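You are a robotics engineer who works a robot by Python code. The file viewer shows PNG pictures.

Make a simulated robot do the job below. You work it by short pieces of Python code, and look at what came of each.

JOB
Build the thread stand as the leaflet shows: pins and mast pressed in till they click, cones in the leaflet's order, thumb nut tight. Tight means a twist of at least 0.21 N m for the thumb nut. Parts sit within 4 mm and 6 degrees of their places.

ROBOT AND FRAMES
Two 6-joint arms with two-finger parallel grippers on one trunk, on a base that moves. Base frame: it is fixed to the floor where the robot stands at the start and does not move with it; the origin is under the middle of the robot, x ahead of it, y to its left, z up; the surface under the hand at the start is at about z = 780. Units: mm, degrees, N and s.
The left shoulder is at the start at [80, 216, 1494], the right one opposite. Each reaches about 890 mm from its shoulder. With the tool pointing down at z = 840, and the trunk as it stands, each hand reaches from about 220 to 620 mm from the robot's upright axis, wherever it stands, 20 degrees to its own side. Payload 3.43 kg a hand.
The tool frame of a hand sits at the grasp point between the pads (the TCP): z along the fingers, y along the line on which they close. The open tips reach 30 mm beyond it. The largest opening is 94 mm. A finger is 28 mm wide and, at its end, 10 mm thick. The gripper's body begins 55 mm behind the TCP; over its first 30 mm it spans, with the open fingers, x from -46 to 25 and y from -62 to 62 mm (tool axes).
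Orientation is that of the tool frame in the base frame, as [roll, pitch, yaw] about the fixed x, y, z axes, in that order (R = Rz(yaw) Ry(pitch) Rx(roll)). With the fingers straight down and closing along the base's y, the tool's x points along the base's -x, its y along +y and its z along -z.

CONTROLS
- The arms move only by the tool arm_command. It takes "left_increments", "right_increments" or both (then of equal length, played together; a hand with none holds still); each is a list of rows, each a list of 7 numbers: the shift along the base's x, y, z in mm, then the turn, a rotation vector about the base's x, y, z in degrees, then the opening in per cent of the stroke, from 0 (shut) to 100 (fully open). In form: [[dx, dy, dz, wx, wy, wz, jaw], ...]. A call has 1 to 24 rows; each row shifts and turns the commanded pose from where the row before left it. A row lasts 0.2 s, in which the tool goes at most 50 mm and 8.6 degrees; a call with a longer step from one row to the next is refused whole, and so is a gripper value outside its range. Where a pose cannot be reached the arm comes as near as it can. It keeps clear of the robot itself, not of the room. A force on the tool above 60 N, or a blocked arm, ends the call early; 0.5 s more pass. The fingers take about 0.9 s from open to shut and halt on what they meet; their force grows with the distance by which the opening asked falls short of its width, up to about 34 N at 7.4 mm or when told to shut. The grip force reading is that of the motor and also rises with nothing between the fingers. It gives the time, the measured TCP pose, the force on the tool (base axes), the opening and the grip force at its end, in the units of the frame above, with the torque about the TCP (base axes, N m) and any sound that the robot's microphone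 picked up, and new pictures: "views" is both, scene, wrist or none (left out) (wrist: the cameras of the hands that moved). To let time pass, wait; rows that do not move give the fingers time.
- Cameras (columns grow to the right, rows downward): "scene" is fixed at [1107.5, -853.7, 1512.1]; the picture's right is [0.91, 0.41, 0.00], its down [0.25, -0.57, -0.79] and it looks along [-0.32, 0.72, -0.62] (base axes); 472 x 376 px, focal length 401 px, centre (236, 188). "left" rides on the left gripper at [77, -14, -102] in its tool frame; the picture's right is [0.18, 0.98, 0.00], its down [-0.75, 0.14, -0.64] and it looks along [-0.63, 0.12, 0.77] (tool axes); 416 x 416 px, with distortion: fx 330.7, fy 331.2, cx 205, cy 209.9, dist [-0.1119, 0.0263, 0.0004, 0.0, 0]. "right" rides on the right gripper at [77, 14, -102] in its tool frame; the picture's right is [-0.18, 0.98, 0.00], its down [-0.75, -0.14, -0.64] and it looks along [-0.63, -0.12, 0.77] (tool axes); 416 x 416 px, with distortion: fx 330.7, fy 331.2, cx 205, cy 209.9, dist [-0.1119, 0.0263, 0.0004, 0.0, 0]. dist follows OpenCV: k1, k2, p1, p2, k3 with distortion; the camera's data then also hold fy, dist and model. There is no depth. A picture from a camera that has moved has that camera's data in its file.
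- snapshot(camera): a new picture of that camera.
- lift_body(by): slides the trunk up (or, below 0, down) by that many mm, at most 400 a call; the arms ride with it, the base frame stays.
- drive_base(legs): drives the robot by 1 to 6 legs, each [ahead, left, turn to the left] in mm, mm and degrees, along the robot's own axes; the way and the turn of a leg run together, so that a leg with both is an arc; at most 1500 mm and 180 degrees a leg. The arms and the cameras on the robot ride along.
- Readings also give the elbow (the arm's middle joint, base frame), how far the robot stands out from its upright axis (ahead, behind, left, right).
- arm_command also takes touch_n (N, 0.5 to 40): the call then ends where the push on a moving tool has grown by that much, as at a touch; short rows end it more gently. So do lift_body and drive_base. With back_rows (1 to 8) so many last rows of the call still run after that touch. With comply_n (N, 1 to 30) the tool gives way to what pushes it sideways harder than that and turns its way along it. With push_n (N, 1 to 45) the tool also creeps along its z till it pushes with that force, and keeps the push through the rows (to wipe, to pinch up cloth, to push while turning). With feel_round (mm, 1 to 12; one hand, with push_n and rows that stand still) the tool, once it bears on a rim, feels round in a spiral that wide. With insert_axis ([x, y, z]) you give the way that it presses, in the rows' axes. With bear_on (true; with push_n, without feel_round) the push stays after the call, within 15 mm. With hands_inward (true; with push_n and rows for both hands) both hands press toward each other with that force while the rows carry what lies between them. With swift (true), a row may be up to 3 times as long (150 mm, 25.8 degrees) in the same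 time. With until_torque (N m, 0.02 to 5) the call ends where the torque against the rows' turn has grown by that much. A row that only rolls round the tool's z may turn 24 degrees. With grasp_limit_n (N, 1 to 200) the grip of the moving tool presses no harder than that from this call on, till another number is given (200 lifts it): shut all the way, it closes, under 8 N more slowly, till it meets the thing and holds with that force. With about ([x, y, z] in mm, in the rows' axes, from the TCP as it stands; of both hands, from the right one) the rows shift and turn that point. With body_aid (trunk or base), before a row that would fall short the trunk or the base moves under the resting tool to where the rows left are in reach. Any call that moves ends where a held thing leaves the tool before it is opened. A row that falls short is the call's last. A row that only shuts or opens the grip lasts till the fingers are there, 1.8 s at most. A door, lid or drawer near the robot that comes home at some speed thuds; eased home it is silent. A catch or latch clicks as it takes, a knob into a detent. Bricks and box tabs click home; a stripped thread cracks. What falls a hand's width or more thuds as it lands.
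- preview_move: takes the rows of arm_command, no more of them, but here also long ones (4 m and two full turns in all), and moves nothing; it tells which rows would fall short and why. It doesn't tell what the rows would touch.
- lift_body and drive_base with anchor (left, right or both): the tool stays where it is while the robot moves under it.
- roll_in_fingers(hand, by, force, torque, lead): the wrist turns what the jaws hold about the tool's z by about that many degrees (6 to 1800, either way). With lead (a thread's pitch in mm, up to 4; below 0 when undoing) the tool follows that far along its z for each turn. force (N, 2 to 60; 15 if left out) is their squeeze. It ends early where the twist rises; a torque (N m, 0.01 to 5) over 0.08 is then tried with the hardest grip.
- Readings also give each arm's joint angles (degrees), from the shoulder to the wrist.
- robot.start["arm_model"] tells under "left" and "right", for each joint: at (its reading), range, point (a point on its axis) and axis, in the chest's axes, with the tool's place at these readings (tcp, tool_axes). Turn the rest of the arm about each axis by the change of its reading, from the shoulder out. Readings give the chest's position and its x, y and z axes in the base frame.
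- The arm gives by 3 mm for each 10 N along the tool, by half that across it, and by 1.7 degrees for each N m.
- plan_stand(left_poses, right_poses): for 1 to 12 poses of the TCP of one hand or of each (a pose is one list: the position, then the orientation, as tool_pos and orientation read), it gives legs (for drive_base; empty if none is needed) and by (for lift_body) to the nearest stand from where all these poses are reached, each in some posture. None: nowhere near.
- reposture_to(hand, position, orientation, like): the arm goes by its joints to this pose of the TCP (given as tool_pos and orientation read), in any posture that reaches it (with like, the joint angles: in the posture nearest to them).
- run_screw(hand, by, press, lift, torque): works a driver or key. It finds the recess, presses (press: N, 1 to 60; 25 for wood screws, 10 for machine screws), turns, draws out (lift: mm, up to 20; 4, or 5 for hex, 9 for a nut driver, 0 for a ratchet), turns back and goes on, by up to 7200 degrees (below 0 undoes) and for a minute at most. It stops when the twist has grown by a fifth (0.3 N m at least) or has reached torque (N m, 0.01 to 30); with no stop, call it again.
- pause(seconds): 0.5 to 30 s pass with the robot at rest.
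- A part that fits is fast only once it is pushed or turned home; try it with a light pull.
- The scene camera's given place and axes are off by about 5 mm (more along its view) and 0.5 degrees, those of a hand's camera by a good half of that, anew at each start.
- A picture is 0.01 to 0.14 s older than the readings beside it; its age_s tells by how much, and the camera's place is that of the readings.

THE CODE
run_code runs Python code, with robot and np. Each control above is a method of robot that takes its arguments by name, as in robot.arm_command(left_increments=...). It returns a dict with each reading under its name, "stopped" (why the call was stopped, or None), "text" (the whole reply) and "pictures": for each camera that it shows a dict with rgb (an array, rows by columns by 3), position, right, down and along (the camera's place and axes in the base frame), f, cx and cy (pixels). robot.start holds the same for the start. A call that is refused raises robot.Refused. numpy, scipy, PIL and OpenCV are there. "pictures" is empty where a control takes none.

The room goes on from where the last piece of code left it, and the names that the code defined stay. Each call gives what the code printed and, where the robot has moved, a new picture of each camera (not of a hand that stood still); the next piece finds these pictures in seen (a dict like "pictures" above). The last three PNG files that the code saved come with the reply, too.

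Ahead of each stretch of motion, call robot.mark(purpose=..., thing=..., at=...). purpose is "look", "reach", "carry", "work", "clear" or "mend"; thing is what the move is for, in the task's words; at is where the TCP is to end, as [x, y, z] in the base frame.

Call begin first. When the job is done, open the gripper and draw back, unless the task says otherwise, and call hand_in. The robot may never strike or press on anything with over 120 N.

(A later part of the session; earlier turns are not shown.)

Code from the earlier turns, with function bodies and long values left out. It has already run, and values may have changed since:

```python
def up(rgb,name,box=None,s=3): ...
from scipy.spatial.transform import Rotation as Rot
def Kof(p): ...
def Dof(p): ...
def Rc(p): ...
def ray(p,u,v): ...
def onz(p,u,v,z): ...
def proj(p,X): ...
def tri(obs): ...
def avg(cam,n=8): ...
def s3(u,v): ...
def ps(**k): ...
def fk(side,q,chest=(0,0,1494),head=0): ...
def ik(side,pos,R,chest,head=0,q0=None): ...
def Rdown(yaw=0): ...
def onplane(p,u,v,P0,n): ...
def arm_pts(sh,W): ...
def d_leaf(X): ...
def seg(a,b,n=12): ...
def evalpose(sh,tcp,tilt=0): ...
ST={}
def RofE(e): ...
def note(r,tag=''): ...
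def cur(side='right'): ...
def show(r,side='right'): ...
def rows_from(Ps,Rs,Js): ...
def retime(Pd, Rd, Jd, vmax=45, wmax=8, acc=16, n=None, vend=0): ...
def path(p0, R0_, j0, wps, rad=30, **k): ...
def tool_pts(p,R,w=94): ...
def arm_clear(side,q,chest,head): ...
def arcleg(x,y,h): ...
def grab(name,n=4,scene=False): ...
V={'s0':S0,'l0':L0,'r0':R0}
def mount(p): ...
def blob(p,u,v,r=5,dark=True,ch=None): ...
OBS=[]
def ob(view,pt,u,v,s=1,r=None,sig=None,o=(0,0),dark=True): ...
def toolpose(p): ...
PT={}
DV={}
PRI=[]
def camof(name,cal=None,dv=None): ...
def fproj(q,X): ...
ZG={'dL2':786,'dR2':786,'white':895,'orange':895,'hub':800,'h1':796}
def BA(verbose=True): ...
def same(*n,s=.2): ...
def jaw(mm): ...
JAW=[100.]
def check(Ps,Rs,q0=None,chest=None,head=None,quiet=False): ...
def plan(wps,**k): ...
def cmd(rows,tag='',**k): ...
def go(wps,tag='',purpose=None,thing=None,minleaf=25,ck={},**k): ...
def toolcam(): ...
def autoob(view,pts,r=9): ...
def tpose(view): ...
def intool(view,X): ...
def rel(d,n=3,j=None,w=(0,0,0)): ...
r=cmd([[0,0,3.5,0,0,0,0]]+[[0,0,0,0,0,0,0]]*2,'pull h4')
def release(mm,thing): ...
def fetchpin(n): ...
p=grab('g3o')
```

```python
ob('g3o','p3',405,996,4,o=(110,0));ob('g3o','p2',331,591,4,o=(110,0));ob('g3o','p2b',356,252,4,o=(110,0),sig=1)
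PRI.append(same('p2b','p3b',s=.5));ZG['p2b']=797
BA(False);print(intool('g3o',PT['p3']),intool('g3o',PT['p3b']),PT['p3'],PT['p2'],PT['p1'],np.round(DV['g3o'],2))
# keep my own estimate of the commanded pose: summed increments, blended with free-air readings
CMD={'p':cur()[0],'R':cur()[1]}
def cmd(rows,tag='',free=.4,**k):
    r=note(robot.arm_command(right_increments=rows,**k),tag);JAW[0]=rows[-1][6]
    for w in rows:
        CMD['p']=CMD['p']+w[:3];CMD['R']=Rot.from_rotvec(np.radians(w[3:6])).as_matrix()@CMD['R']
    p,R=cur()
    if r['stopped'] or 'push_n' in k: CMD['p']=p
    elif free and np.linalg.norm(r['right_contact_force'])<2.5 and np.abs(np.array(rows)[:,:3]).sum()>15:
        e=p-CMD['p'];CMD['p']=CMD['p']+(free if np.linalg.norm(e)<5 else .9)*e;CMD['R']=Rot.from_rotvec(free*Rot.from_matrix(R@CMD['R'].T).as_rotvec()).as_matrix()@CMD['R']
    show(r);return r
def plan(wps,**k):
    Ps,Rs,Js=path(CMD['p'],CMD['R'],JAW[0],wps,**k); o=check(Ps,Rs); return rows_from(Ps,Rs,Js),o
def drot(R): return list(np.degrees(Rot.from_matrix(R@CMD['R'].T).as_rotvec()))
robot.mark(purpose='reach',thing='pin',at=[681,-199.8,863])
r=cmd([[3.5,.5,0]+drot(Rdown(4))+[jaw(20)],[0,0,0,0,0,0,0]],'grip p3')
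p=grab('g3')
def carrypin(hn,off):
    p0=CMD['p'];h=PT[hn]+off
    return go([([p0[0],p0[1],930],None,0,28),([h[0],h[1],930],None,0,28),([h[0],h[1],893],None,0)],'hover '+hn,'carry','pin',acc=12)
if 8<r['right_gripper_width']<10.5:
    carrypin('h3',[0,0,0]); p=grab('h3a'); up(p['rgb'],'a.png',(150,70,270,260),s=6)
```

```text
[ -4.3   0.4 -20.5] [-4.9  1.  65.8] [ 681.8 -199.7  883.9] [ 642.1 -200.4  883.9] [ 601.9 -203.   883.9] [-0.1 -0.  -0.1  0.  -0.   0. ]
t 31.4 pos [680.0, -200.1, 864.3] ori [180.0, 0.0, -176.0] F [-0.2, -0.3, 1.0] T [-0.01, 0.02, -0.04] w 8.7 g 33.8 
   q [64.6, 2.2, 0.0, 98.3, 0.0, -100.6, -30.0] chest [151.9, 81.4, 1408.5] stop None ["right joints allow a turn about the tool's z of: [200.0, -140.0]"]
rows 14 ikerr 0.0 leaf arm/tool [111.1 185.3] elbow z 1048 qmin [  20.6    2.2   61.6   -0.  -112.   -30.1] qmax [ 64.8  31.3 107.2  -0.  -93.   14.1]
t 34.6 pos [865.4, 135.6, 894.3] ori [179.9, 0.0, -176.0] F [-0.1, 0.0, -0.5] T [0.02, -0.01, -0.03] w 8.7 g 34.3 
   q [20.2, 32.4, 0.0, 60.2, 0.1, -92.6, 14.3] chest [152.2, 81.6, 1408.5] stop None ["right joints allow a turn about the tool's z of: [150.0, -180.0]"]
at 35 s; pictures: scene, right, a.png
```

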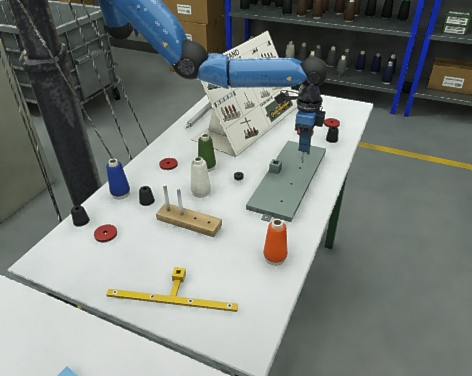

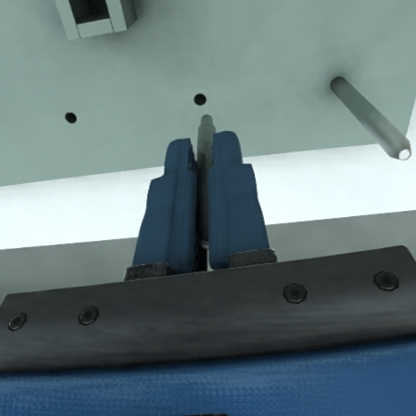

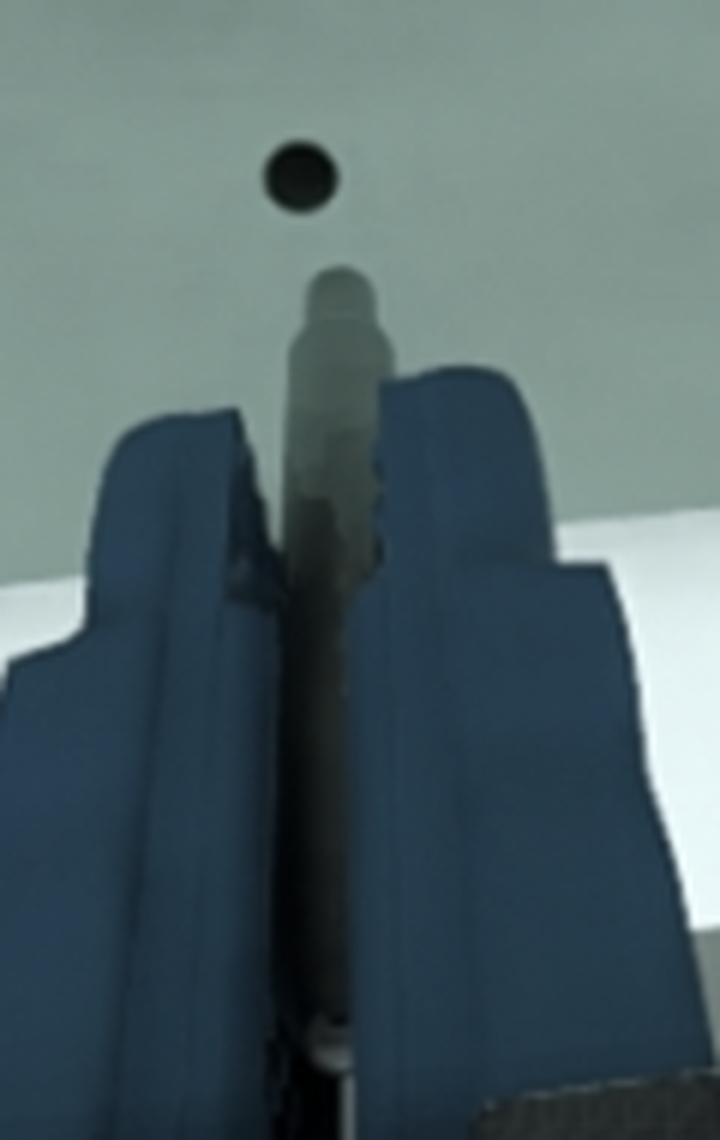

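```python
def px(u,v,s,o): return (u+.5)/s-.5+o[0],(v+.5)/s-.5+o[1]
autoob('h3a',['h2','h3'],r=11); BA(False); tc=toolcam()
ztip=79+(V['g3']['st']['right_tool_pos'][2]-863.0)
tip=onz(tc,*px(341,301,6,(150,70)),ztip);hl=intool('h3a',PT['h3']);print(ztip,tip,hl,np.round(DV['h3a'],2),CMD['p'])
d=tpose('h3a')[1]@(hl-tip);print(d)
robot.mark(purpose='carry',thing='pin',at=[float(x) for x in cur()[0]+d+[0,0,3.5]])
r=cmd(rel([d[0],d[1],d[2]+3.5]),'low h3',free=0)
p=grab('h3b'); up(p['rgb'],'a.png',(160,70,260,160),s=12)
```

```text
h2 pred 67.5 117.2 found 70.5 117.3
h3 pred 196.5 98.7 found 199.7 99.0
80.29999999999995 [-2.5 -0.5 80.3] [ 3.5 -3.6 99.1] [-0.3 -1.4  0.1 -0.   0.  -0. ] [865.  135.1 894.2]
[ -5.8  -3.5 -18.8]
t 35.5 pos [859.7, 128.1, 878.9] ori [179.9, 0.0, -176.0] F [0.0, -0.2, -0.9] T [0.01, -0.01, -0.05] w 8.7 g 34.3 
   q [20.6, 30.8, 0.0, 60.0, 0.1, -90.9, 13.9] chest [152.1, 81.6, 1408.4] stop None ["right joints allow a turn about the tool's z of: [150.0, -180.0]"]
at 36 s; pictures: scene, right, a.png
```

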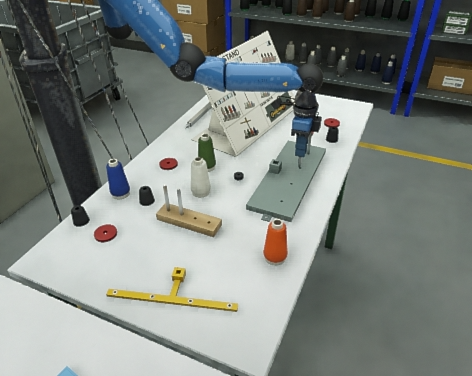

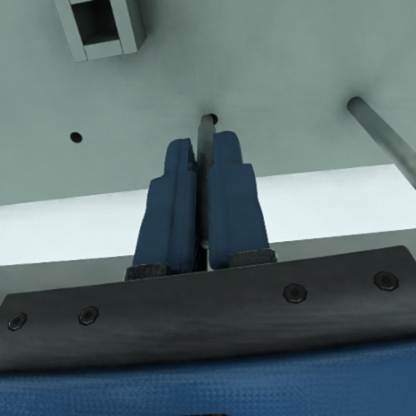

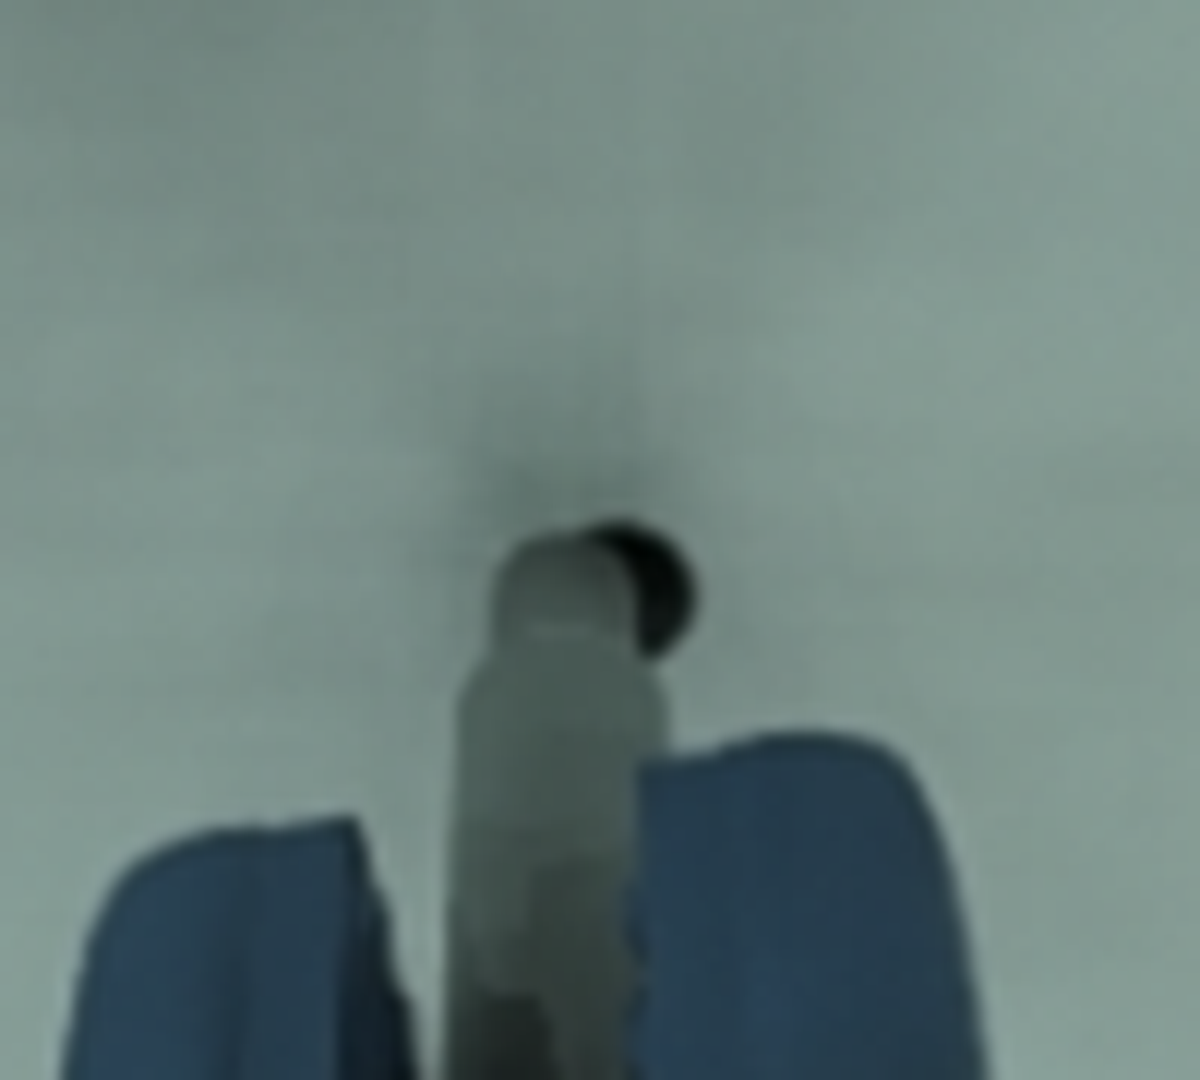

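```python
r=note(robot.pause(seconds=0.6),'pause');show(r)
p=grab('h3c'); up(p['rgb'],'a.png',(160,70,260,160),s=12)
autoob('h3c',['h2'],r=11);autoob('h3b',['h2'],r=11)
```

```text
t 36.1 pos [859.7, 128.1, 879.0] ori [179.9, 0.0, -176.0] F [-0.1, 0.0, -0.9] T [0.0, 0.01, -0.01] w 8.7 g 34.2 
   q [20.6, 30.8, 0.0, 60.0, 0.1, -90.9, 13.9] chest [152.1, 81.6, 1408.4] stop None []
h2 pred 74.8 134.4 found 75.8 136.9
h2 pred 74.7 134.5 found 75.7 137.0
at 36 s; pictures: scene, a.png
```

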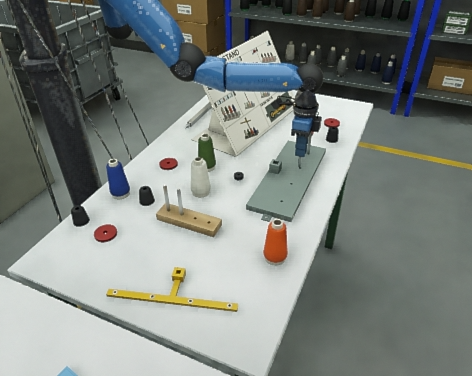

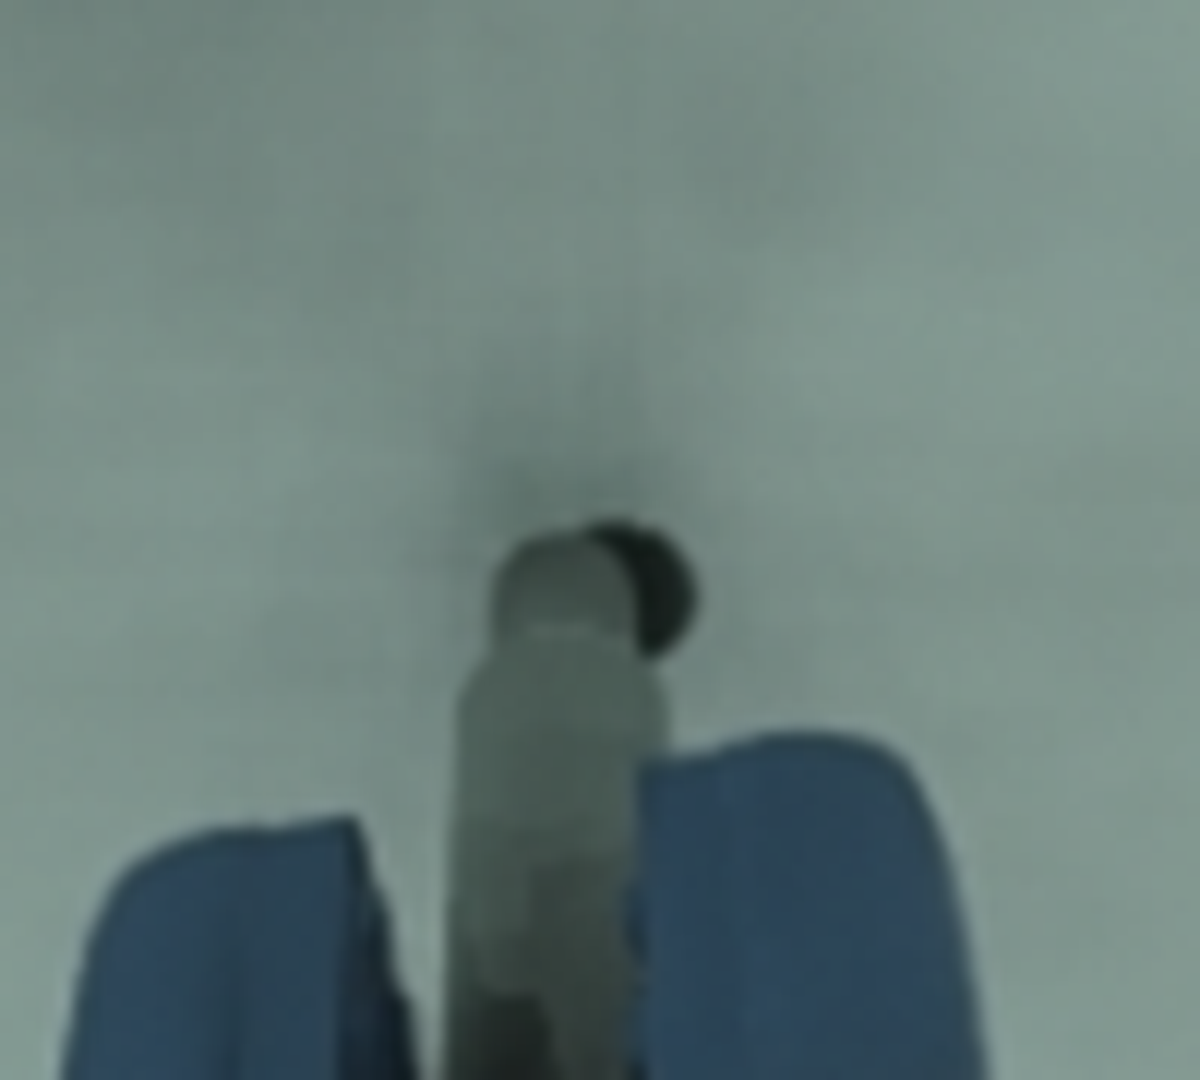

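```python
OBS[:]=[o for o in OBS if o[0]!='h3b']; ob('h3c','h3',620,594,12,o=(160,70),sig=.35)
BA(False);tc=toolcam()
hl=intool('h3c',PT['h3']);tip=onz(tc,*px(565,603,12,(160,70)),ztip);print(hl,tip,np.round(DV['h3c'],2))
d=tpose('h3c')[1]@(hl-tip);print(d)
def lowerpin(d):
    robot.mark(purpose='work',thing='pin into the base',at=[float(x) for x in cur()[0]+d+[0,0,-14]])
    rows=[[float(d[0])*.7,float(d[1])*.7,-.5,0,0,0,0],[float(d[0])*.3,float(d[1])*.3,-1,0,0,0,0]]+[[0,0,-2.5,0,0,0,0]]*8
    return cmd(rows,'ins',touch_n=5,free=0)
r=lowerpin(d)
```

```text
[-3.9  1.9 83.5] [-2.5 -0.6 80.3] [-1.3 -0.1 -0.2 -0.   0.  -0. ]
[ 1.2  2.6 -3.2]
t 38.2 pos [858.6, 131.2, 868.4] ori [-179.9, 0.6, -176.1] F [2.2, -0.7, -3.7] T [-0.08, -0.15, -0.02] w 8.7 g 34.0 
   q [20.2, 30.9, 0.0, 58.2, -0.3, -88.4, 14.5] chest [153.0, 80.8, 1408.9] stop stopped in row 8 (right hand): the force on the tool changed by as much as was asked; the commanded pose now lies on the row's line, as far along as the tool got ["right joints allow a turn about the tool's z of: [150.0, -180.0]", "stopped in row 8 (right hand): the force on the tool changed by as much as was asked; the commanded pose now lies on the row's line, as far along as the tool got"]
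at 38 s; pictures: scene, right
```

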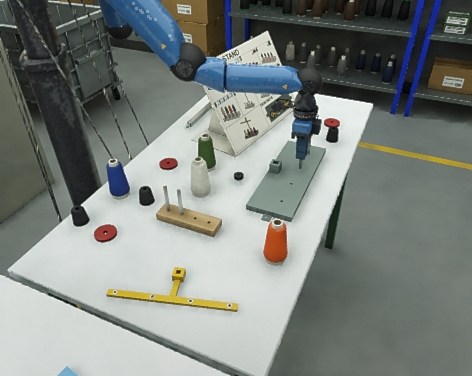

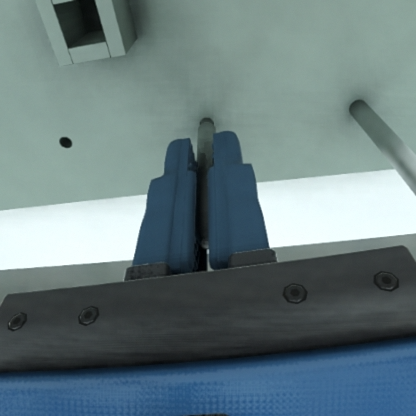

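```python
def presspin(F=25,n=7,thing='pin'):
    r=cmd([[0,0,0,0,0,0,0]]*n,'press',push_n=F); return r
def pull(thing='pin',k=2.3,target=-5):
    z0=cur()[0][2]; robot.mark(purpose='work',thing=thing+', light pull',at=[float(x) for x in cur()[0]])
    f=ST['right_contact_force'][2]
    for i in range(3):
        dz=(f-target)/k; r=cmd([[0,0,dz/3,0,0,0,0]]*3+[[0,0,0,0,0,0,0]]*2 if dz>4 else [[0,0,dz,0,0,0,0]]+[[0,0,0,0,0,0,0]]*2,'pull',free=0)
        f2=r['right_mean force'][2]; print('   pull',f2,'k',round((f-f2)/dz,2),'rise',round(cur()[0][2]-z0,1)); f=f2
        if f<-3 or cur()[0][2]-z0>2.5: break
    return f,cur()[0][2]-z0
r=presspin()
if 'snap' in r['text'] or 'click' in r['text']: print(pull(k=2.1))
```

```text
t 39.9 pos [859.5, 131.4, 859.8] ori [-179.9, 0.4, -176.0] F [-0.5, -3.9, 23.7] T [-0.22, 0.06, 0.01] w 8.7 g 33.4 
   q [20.3, 32.4, 0.0, 53.3, -0.3, -85.4, 14.4] chest [147.2, 78.9, 1408.8] stop None ["right joints allow a turn about the tool's z of: [150.0, -180.0]", 'heard: snap']
t 41.0 pos [859.7, 131.4, 859.8] ori [-179.9, 0.3, -176.0] F [2.9, -1.4, -1.0] T [-0.13, -0.19, -0.05] w 8.7 g 34.3 
   q [20.3, 31.7, 0.0, 55.2, -0.2, -86.4, 14.4] chest [151.5, 82.2, 1408.2] stop None ["right joints allow a turn about the tool's z of: [150.0, -180.0]"]
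   pull -0.21 k 1.75 rise 0.0
t 41.7 pos [859.7, 131.4, 859.8] ori [-179.8, 0.3, -176.0] F [3.5, -2.8, -5.1] T [-0.16, -0.31, -0.02] w 8.7 g 34.4 
   q [20.2, 31.4, 0.0, 55.6, -0.3, -86.7, 14.5] chest [154.1, 80.7, 1409.5] stop None ["right joints allow a turn about the tool's z of: [150.0, -180.0]"]
   pull -4.82 k 2.02 rise 0.0
(-4.82, np.float64(0.0))
at 42 s; pictures: scene, right
```

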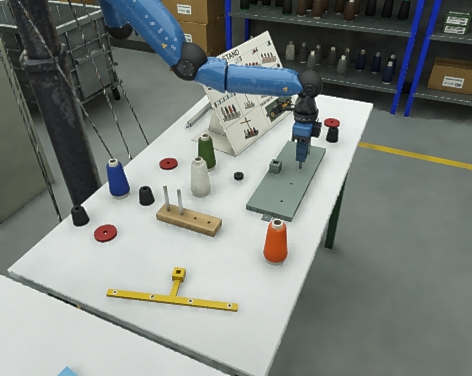

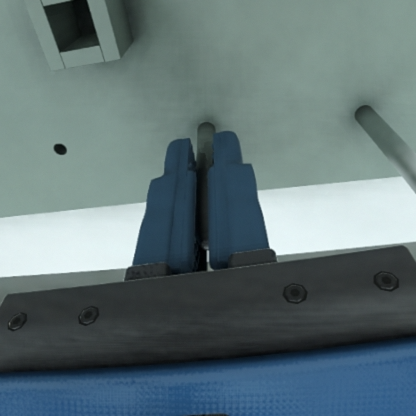

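```python
def retime(Pd,Rd,Jd,vmax=45,wmax=8,acc=14,dec=8,n=None,vend=0):
    dp=np.linalg.norm(np.diff(Pd,axis=0),axis=1); dw=np.degrees((Rd[1:]*Rd[:-1].inv()).magnitude())
    ds=np.maximum(dp,dw*vmax/wmax)+1e-9; s=np.r_[0,np.cumsum(ds)]; Lt=s[-1]
    for N in ([n] if n else range(1,80)):
        k=np.arange(N); v=np.minimum(vmax,np.minimum(acc*(k+.8),dec*(N-k-.5)+vend))
        if v.sum()>=Lt: break
    v=v*Lt/v.sum(); sk=np.r_[0,np.cumsum(v)]; sk[-1]=Lt
    from scipy.spatial.transform import Slerp
    Ps=np.c_[[np.interp(sk,s,Pd[:,i]) for i in range(3)]].T; Rs=Slerp(s,Rd)(np.clip(sk,0,Lt)).as_matrix(); Js=np.interp(sk,s,Jd)
    return Ps,Rs,Js
def release(mm,thing):
    p0,_=cur(); robot.mark(purpose='clear',thing=thing,at=[float(x) for x in p0]); r=cmd([[0,0,0,0,0,0,jaw(mm)]],'release'); CMD['p']=cur()[0]; return r
def fetchpin(n):
    p0=CMD['p']; g=PT[n]+[0,0,0]
    return go([([p0[0],p0[1],930],None,None,22),([g[0],g[1],930],Rdown(4),None,22),([g[0],g[1],862],None,None)],'at '+n,'reach','pin')
release(26,'pin'); fetchpin('p2'); print(CMD['p'],PT['p2'])
p=grab('g2o'); up(p['rgb'],'a.png',(110,0,310,280),s=4)
```

```text
t 43.4 pos [859.7, 131.5, 859.5] ori [-179.7, 0.7, -176.1] F [0.7, -0.1, 0.1] T [-0.01, 0.02, 0.01] w 25.6 g 0.1 
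   q [20.2, 31.5, 0.0, 55.3, -0.4, -86.2, 14.5] chest [152.7, 81.0, 1408.4] stop None ["right joints allow a turn about the tool's z of: [150.0, -180.0]"]
rows 16 ikerr 0.0 leaf arm/tool [109.6 167.5] elbow z 1045 qmin [  20.4   -3.3   54.8   -0.  -112.9  -33.2] qmax [ 67.9  31.8 113.5   0.  -86.6  14.3]
t 46.8 pos [639.5, -200.9, 865.1] ori [179.9, 0.0, -176.1] F [0.9, 0.4, 0.3] T [-0.01, 0.0, 0.01] w 25.6 g 0.0 
   q [68.0, -3.4, 0.0, 104.6, 0.0, -101.3, -33.3] chest [152.3, 80.8, 1408.4] stop None ["right joints allow a turn about the tool's z of: [200.0, -130.0]"]
[ 641.1 -200.8  863.2] [ 642.2 -200.8  883.7]
at 47 s; pictures: scene, right, a.png
```

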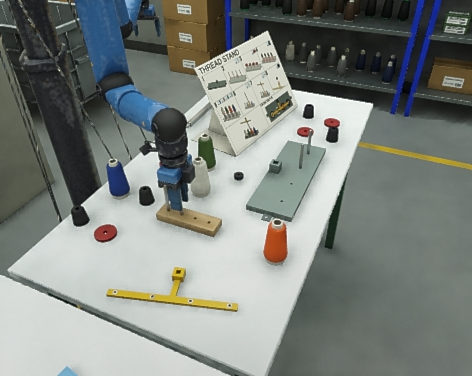

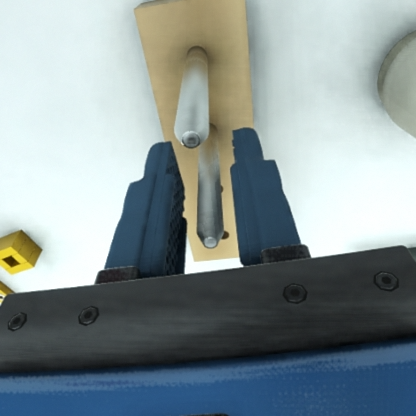

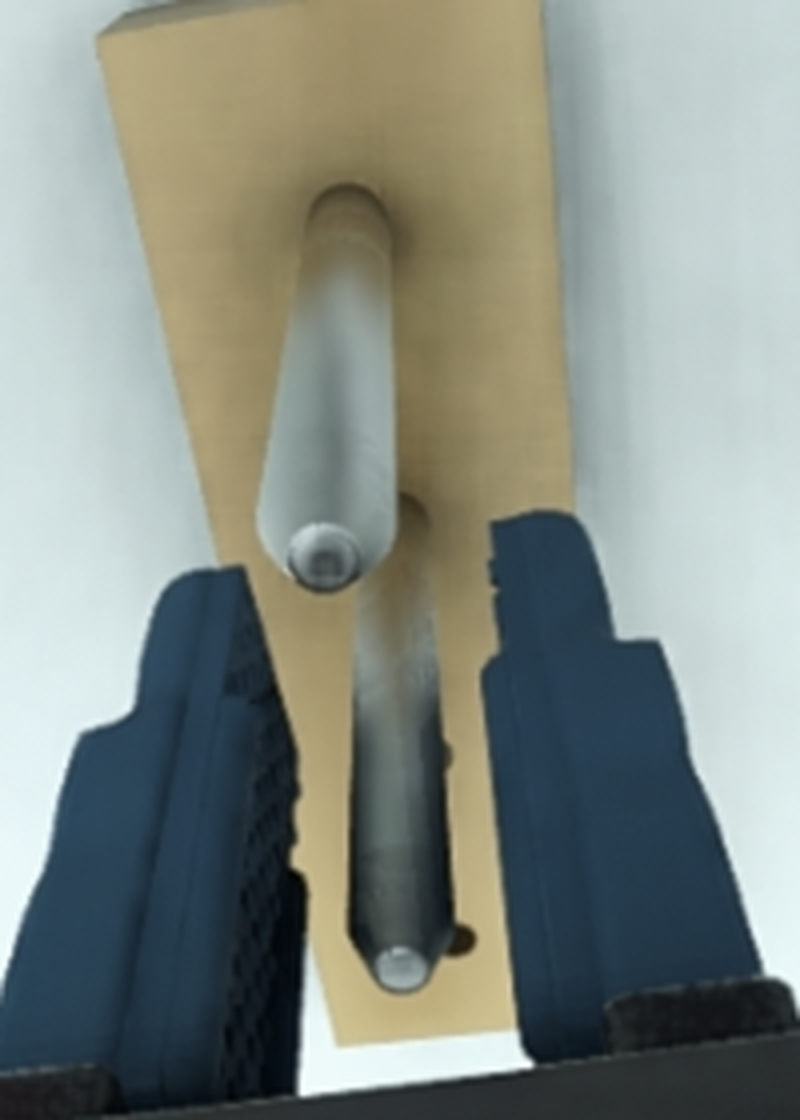

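```python
ob('g2o','p2',402,966,4,o=(110,0));ob('g2o','p1',324,555,4,o=(110,0));ob('g2o','rk1',338,1047,4,o=(110,0));ob('g2o','hub',11,261)
BA(False);print(intool('g2o',PT['p2']),np.round(DV['g2o'],2))
r=cmd([[0,0,0,0,0,0,0]],'grip p2'); zg=intool('g2o',PT['p2'])[2]; ztip=zg+100.5; print(ztip)
def carrypin(hn,off):
    p0=CMD['p'];h=PT[hn]+off
    return go([([p0[0],p0[1],925],None,0,28),([h[0],h[1],925],None,0,28),([h[0],h[1],PT[hn][2]+ztip+11],None,0)],'hover '+hn,'carry','pin')
if 8<r['right_gripper_width']<10.5:
    carrypin('h2',[-2,0,0]); p=grab('h2a'); up(p['rgb'],'a.png',(160,70,260,160),s=12)
```

```text
[ -2.4  -0.3 -18.4] [ 0.  -0.2  0.1  0.   0.   0. ]
t 47.8 pos [639.7, -200.9, 864.9] ori [179.9, 0.0, -176.1] F [0.8, -0.5, -0.2] T [-0.03, 0.02, 0.02] w 8.8 g 34.2 
   q [68.0, -3.4, 0.0, 104.6, 0.0, -101.2, -33.3] chest [152.4, 80.8, 1408.3] stop None ["right joints allow a turn about the tool's z of: [200.0, -130.0]"]
82.14586599261756
rows 14 ikerr 0.0 leaf arm/tool [133.1 199.7] elbow z 1045 qmin [  29.5   -3.4   67.8    0.  -111.8  -33.2] qmax [ 67.9  27.1 112.9   0.  -94.9   5.3]
t 51.0 pos [859.4, 43.5, 891.2] ori [179.9, 0.0, -176.1] F [0.1, 0.3, -0.8] T [0.0, 0.01, 0.02] w 8.8 g 34.4 
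   q [29.6, 27.0, 0.0, 68.6, 0.1, -95.6, 5.1] chest [152.6, 80.9, 1408.4] stop None ["right joints allow a turn about the tool's z of: [160.0, -170.0]"]
at 51 s; pictures: scene, right, a.png
```

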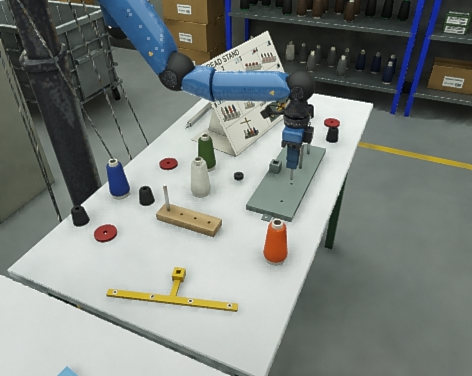

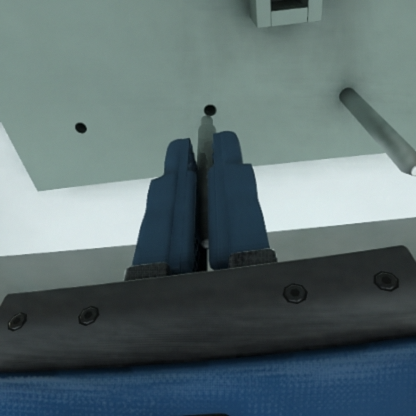

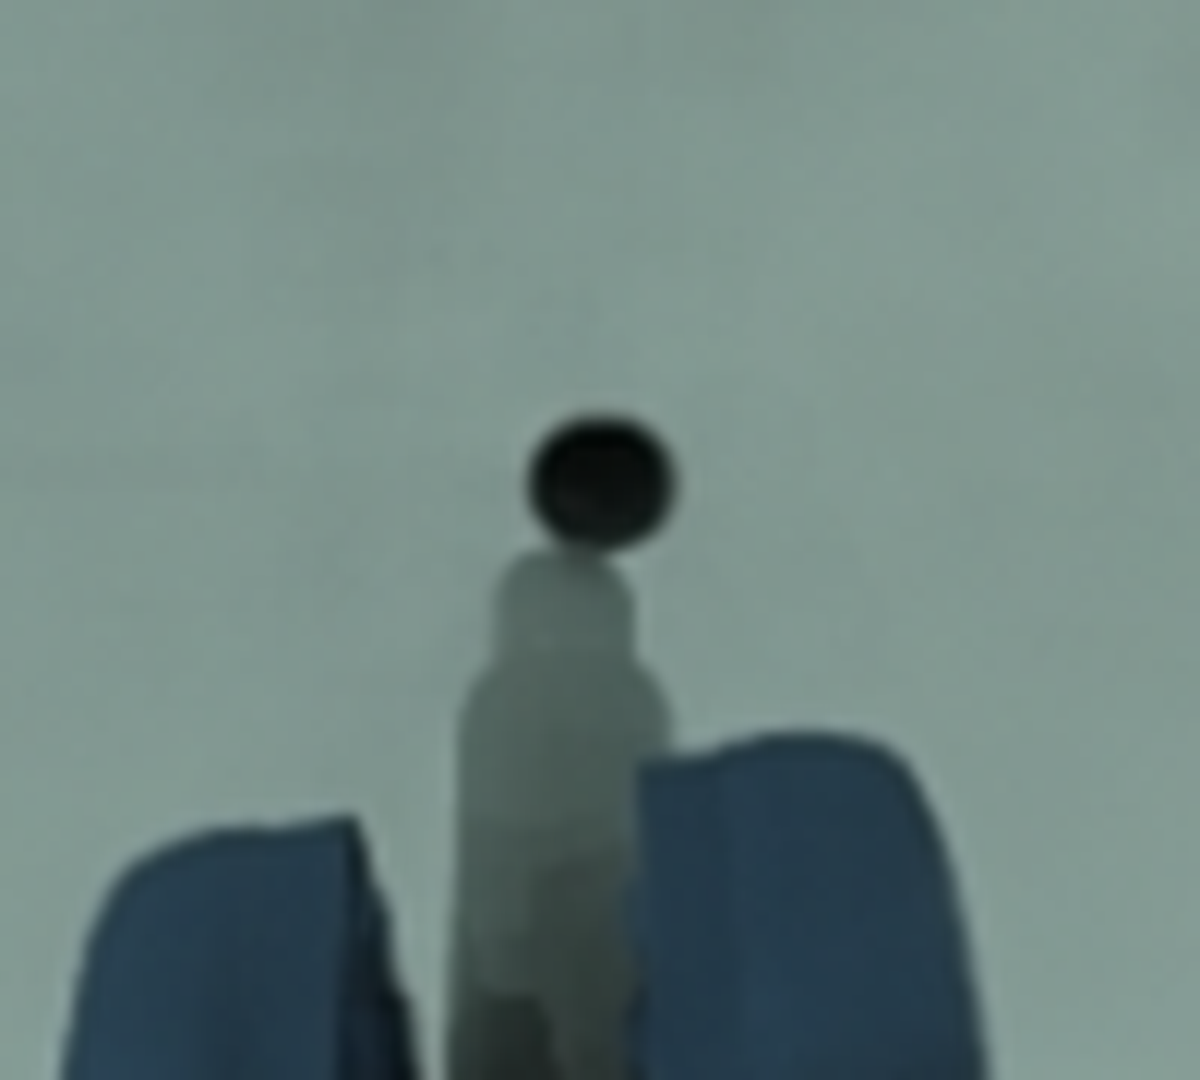

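```python
autoob('h2a',['h1']); ob('h2a','h2',603,481,12,o=(160,70),sig=.25); ob('h2a','bc4',37.5,190.5); ZG['bc4']=795;PRI.append(same('h1','bc4'))
BA(False);tc=toolcam()
hl=intool('h2a',PT['h2']);tip=onz(tc,*px(566,617,12,(160,70)),ztip);print(hl,tip,np.round(DV['h2a'],2))
d=tpose('h2a')[1]@(hl-tip)+[.6,0,0];print(d)
robot.mark(purpose='carry',thing='pin',at=[float(x) for x in cur()[0]+d+[0,0,3]])
r=cmd(rel([d[0],d[1],d[2]+3]),'low h2',free=0)
p=grab('h2b'); up(p['rgb'],'a.png',(160,70,260,160),s=12)
```

```text
h1 pred 81.4 127.9 found 80.4 127.5
[-2.8  1.3 96. ] [-3.6 -0.9 82.1] [ 0.3  0.3  0.1  0.  -0.  -0. ]
[ -0.3   2.2 -13.9]
t 51.9 pos [860.4, 47.2, 879.3] ori [-180.0, 0.0, -176.1] F [0.3, 0.1, -0.2] T [-0.03, 0.01, -0.01] w 8.8 g 34.1 
   q [29.2, 27.2, 0.0, 66.2, 0.0, -93.3, 5.5] chest [152.8, 81.0, 1408.3] stop None ["right joints allow a turn about the tool's z of: [160.0, -170.0]"]
at 52 s; pictures: scene, right, a.png
```

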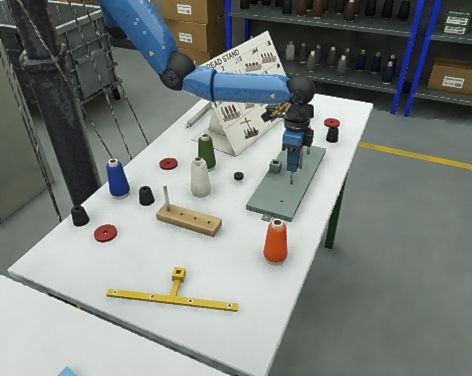

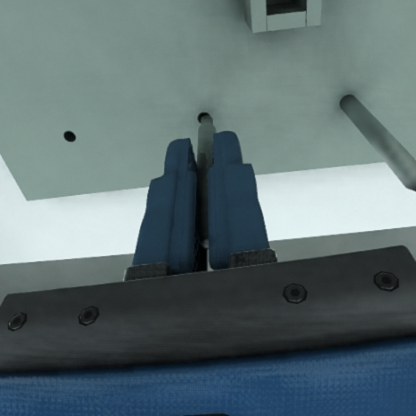

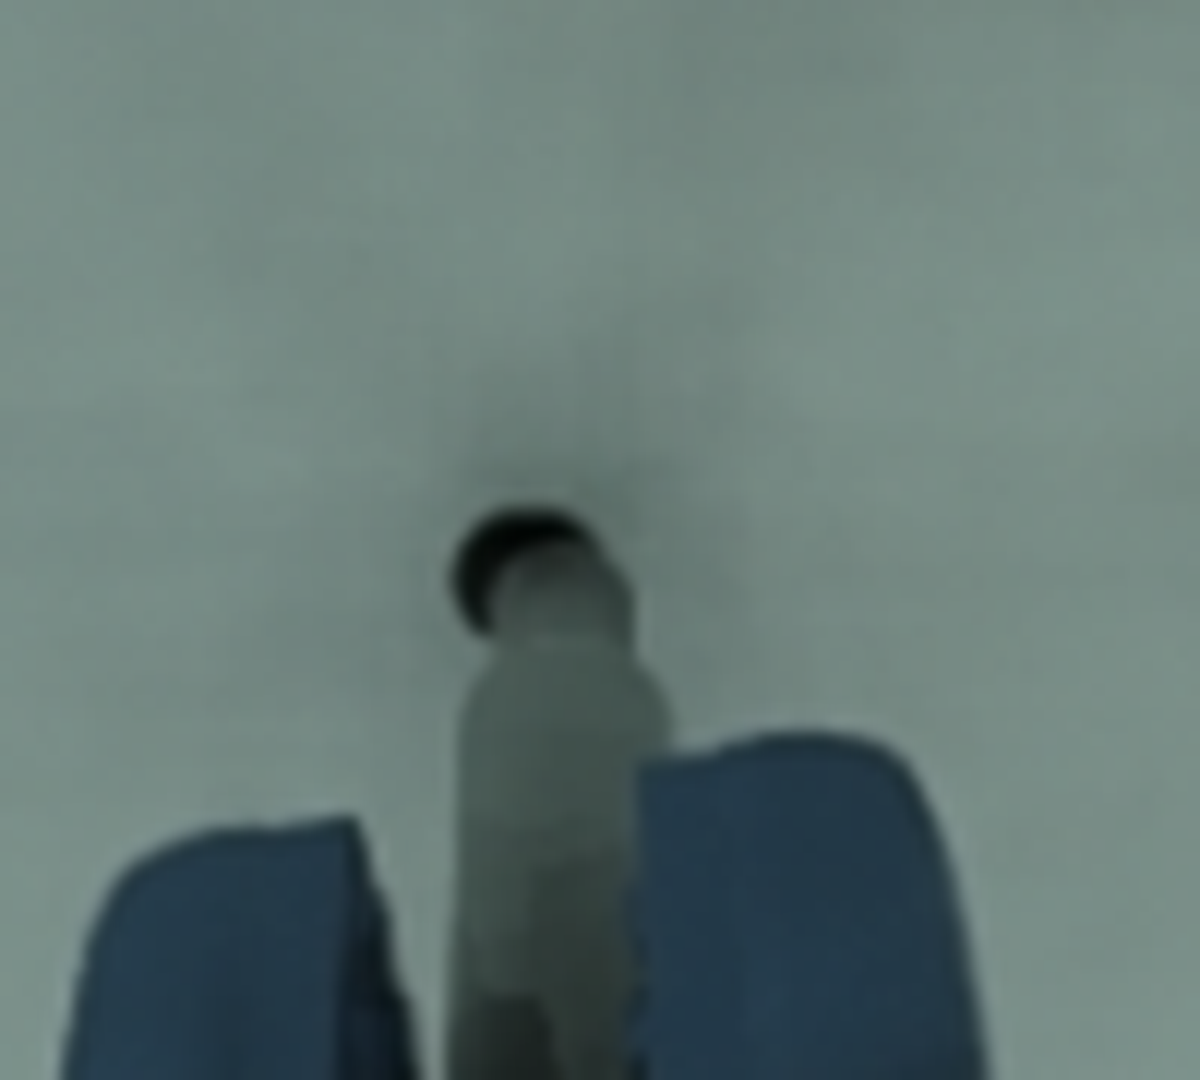

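```python
autoob('h2b',['h1']); ob('h2b','h2',528,577,12,o=(160,70),sig=.3)
BA(False);tc=toolcam()
hl=intool('h2b',PT['h2']);tip=onz(tc,*px(564,613,12,(160,70)),ztip);print(hl,tip,np.round(DV['h2b'],2))
d=tpose('h2b')[1]@(hl-tip)+[.6,0,0];print(d)
z0=cur()[0][2]
r=lowerpin(d*[1,.85,1])
if cur()[0][2]<z0+d[2]-4:
    r=presspin()
    if 'snap' in r['text'] or 'click' in r['text']: print(pull(k=1.8))
```

```text
h1 pred 69.7 135.5 found 69.3 136.0
[-2.2 -2.4 84.3] [-3.4 -1.  82.1] [-0.2  0.5  0.1  0.   0.  -0. ]
[-0.5 -1.5 -2.1]
t 54.1 pos [859.5, 45.7, 865.8] ori [-179.8, 0.0, -176.1] F [0.7, -1.5, -1.4] T [-0.01, -0.08, -0.01] w 8.8 g 33.9 
   q [29.3, 27.4, 0.0, 63.4, -0.1, -90.8, 5.4] chest [152.9, 80.9, 1408.3] stop stopped in row 9 (right hand): the force on the tool changed by as much as was asked; the commanded pose now lies on the row's line, as far along as the tool got ["right joints allow a turn about the tool's z of: [160.0, -170.0]", "stopped in row 9 (right hand): the force on the tool changed by as much as was asked; the commanded pose now lies on the row's line, as far along as the tool got"]
t 55.9 pos [860.4, 46.3, 859.7] ori [-179.8, 0.5, -176.1] F [-1.4, -3.8, 22.8] T [-0.18, 0.06, -0.01] w 8.8 g 34.1 
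   q [29.2, 27.9, 0.0, 61.1, -0.3, -88.7, 5.5] chest [148.4, 81.9, 1408.6] stop None ["right joints allow a turn about the tool's z of: [160.0, -170.0]", 'heard: snap']
t 57.1 pos [860.7, 46.4, 859.8] ori [-179.7, 0.1, -176.2] F [2.9, -2.6, -4.3] T [-0.18, -0.18, 0.01] w 8.8 g 34.3 
   q [29.1, 27.4, 0.0, 62.4, -0.4, -89.6, 5.7] chest [153.6, 81.0, 1408.3] stop None ["right joints allow a turn about the tool's z of: [160.0, -170.0]"]
   pull -3.84 k 1.72 rise 0.1
(-3.84, np.float64(0.09999999999990905))
at 57 s; pictures: scene, right
```

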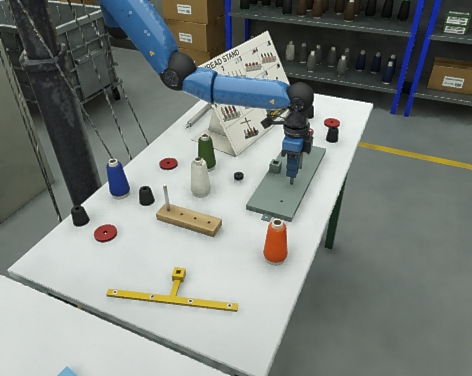

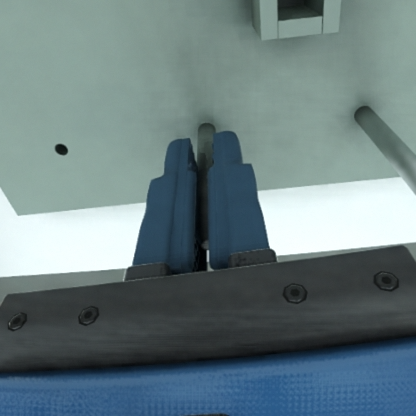

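```python
def go(wps,tag='',purpose=None,thing=None,minleaf=25,ck={},still=0,**k):
    rows,o=plan(wps,**k); rows=rows+[[0,0,0,0,0,0,rows[-1][6]]]*still
    assert len(rows)<=24 and o[:,1:3].min()>minleaf,'too long or too near the leaflet'
    t=robot.preview_move(right_increments=rows)['text']
    assert t.startswith('every row is in reach'),t
    if purpose: robot.mark(purpose=purpose,thing=thing,at=[float(x) for x in wps[-1][0]])
    return cmd(rows,tag,**ck)
release(26,'pin'); fetchpin('p1'); print(CMD['p'],PT['p1'])
p=grab('g1o'); up(p['rgb'],'a.png',(110,0,310,280),s=4)
```

```text
t 58.5 pos [860.7, 47.1, 860.6] ori [-179.6, 0.2, -176.2] F [0.1, -1.0, -0.1] T [0.01, -0.01, -0.01] w 25.9 g 0.0 
   q [29.1, 27.6, 0.0, 61.9, -0.5, -89.5, 5.6] chest [153.0, 82.5, 1407.4] stop None ["right joints allow a turn about the tool's z of: [160.0, -170.0]"]
rows 15 ikerr 0.0 leaf arm/tool [131.3 185.9] elbow z 1043 qmin [  29.5   -8.5   62.5   -0.  -113.3  -37.4] qmax [ 72.1  27.4 118.8   0.1 -89.9   5.3]
t 61.7 pos [600.6, -202.9, 864.6] ori [180.0, 0.0, -176.2] F [0.1, 0.0, -0.2] T [0.01, -0.03, -0.01] w 25.9 g 0.0 
   q [71.9, -8.6, 0.0, 109.6, 0.0, -101.1, -37.2] chest [152.9, 82.3, 1407.4] stop None ["right joints allow a turn about the tool's z of: [210.0, -130.0]"]
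[ 601.3 -202.4  863. ] [ 601.8 -202.1  883.5]
at 62 s; pictures: scene, right, a.png
```

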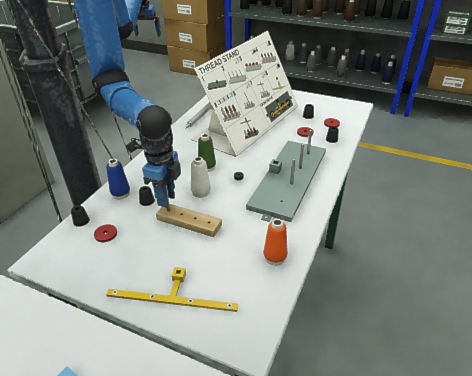

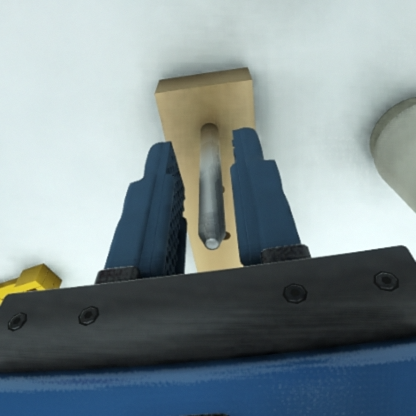

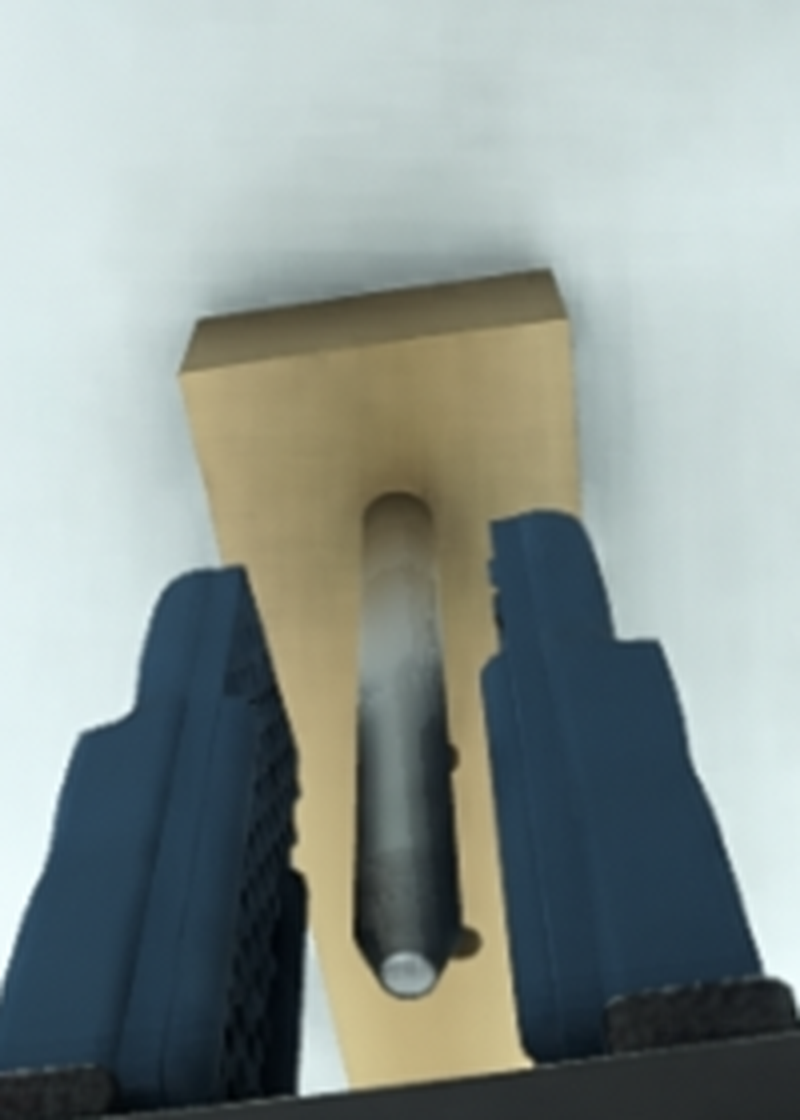

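```python
r=cmd([[0,0,0,0,0,0,0]],'grip p1'); ztip=81.3
def carrypin(hn,off):
    p0=CMD['p'];h=PT[hn]+off
    return go([([p0[0],p0[1],920],None,0,28),([h[0],h[1],920],None,0,28),([h[0],h[1],PT[hn][2]+ztip+6],None,0)],'hover '+hn,'carry','pin',still=2)
if 8<r['right_gripper_width']<10.5:
    carrypin('h1',[-2,0.5,0]); print(PT['h1'],CMD['p']); p=grab('h1a'); up(p['rgb'],'a.png',(160,70,260,160),s=12)
```

```text
t 62.5 pos [601.6, -204.2, 863.8] ori [-180.0, -0.1, -175.7] F [0.1, -0.3, 0.5] T [-0.02, 0.01, 0.02] w 8.8 g 34.1 
   q [72.0, -8.5, 0.0, 109.4, 0.0, -101.0, -37.8] chest [152.9, 82.3, 1407.3] stop None ["right joints allow a turn about the tool's z of: [210.0, -130.0]"]
rows 13 ikerr 0.0 leaf arm/tool [158.6 227.6] elbow z 1043 qmin [  39.    -8.6   68.8   -0.  -111.5  -37.4] qmax [ 72.2  26.  116.7  -0.  -94.8  -4.2]
t 65.6 pos [861.5, -38.7, 883.6] ori [-180.0, 0.0, -175.7] F [0.5, 0.6, -1.9] T [-0.01, 0.0, 0.04] w 8.8 g 34.1 
   q [38.7, 26.1, 0.0, 68.5, 0.0, -94.7, -4.5] chest [153.2, 82.4, 1407.3] stop None ["right joints allow a turn about the tool's z of: [170.0, -160.0]"]
[863.4 -39.3 795.2] [861.4 -38.8 882.9]
at 66 s; pictures: scene, right, a.png
```

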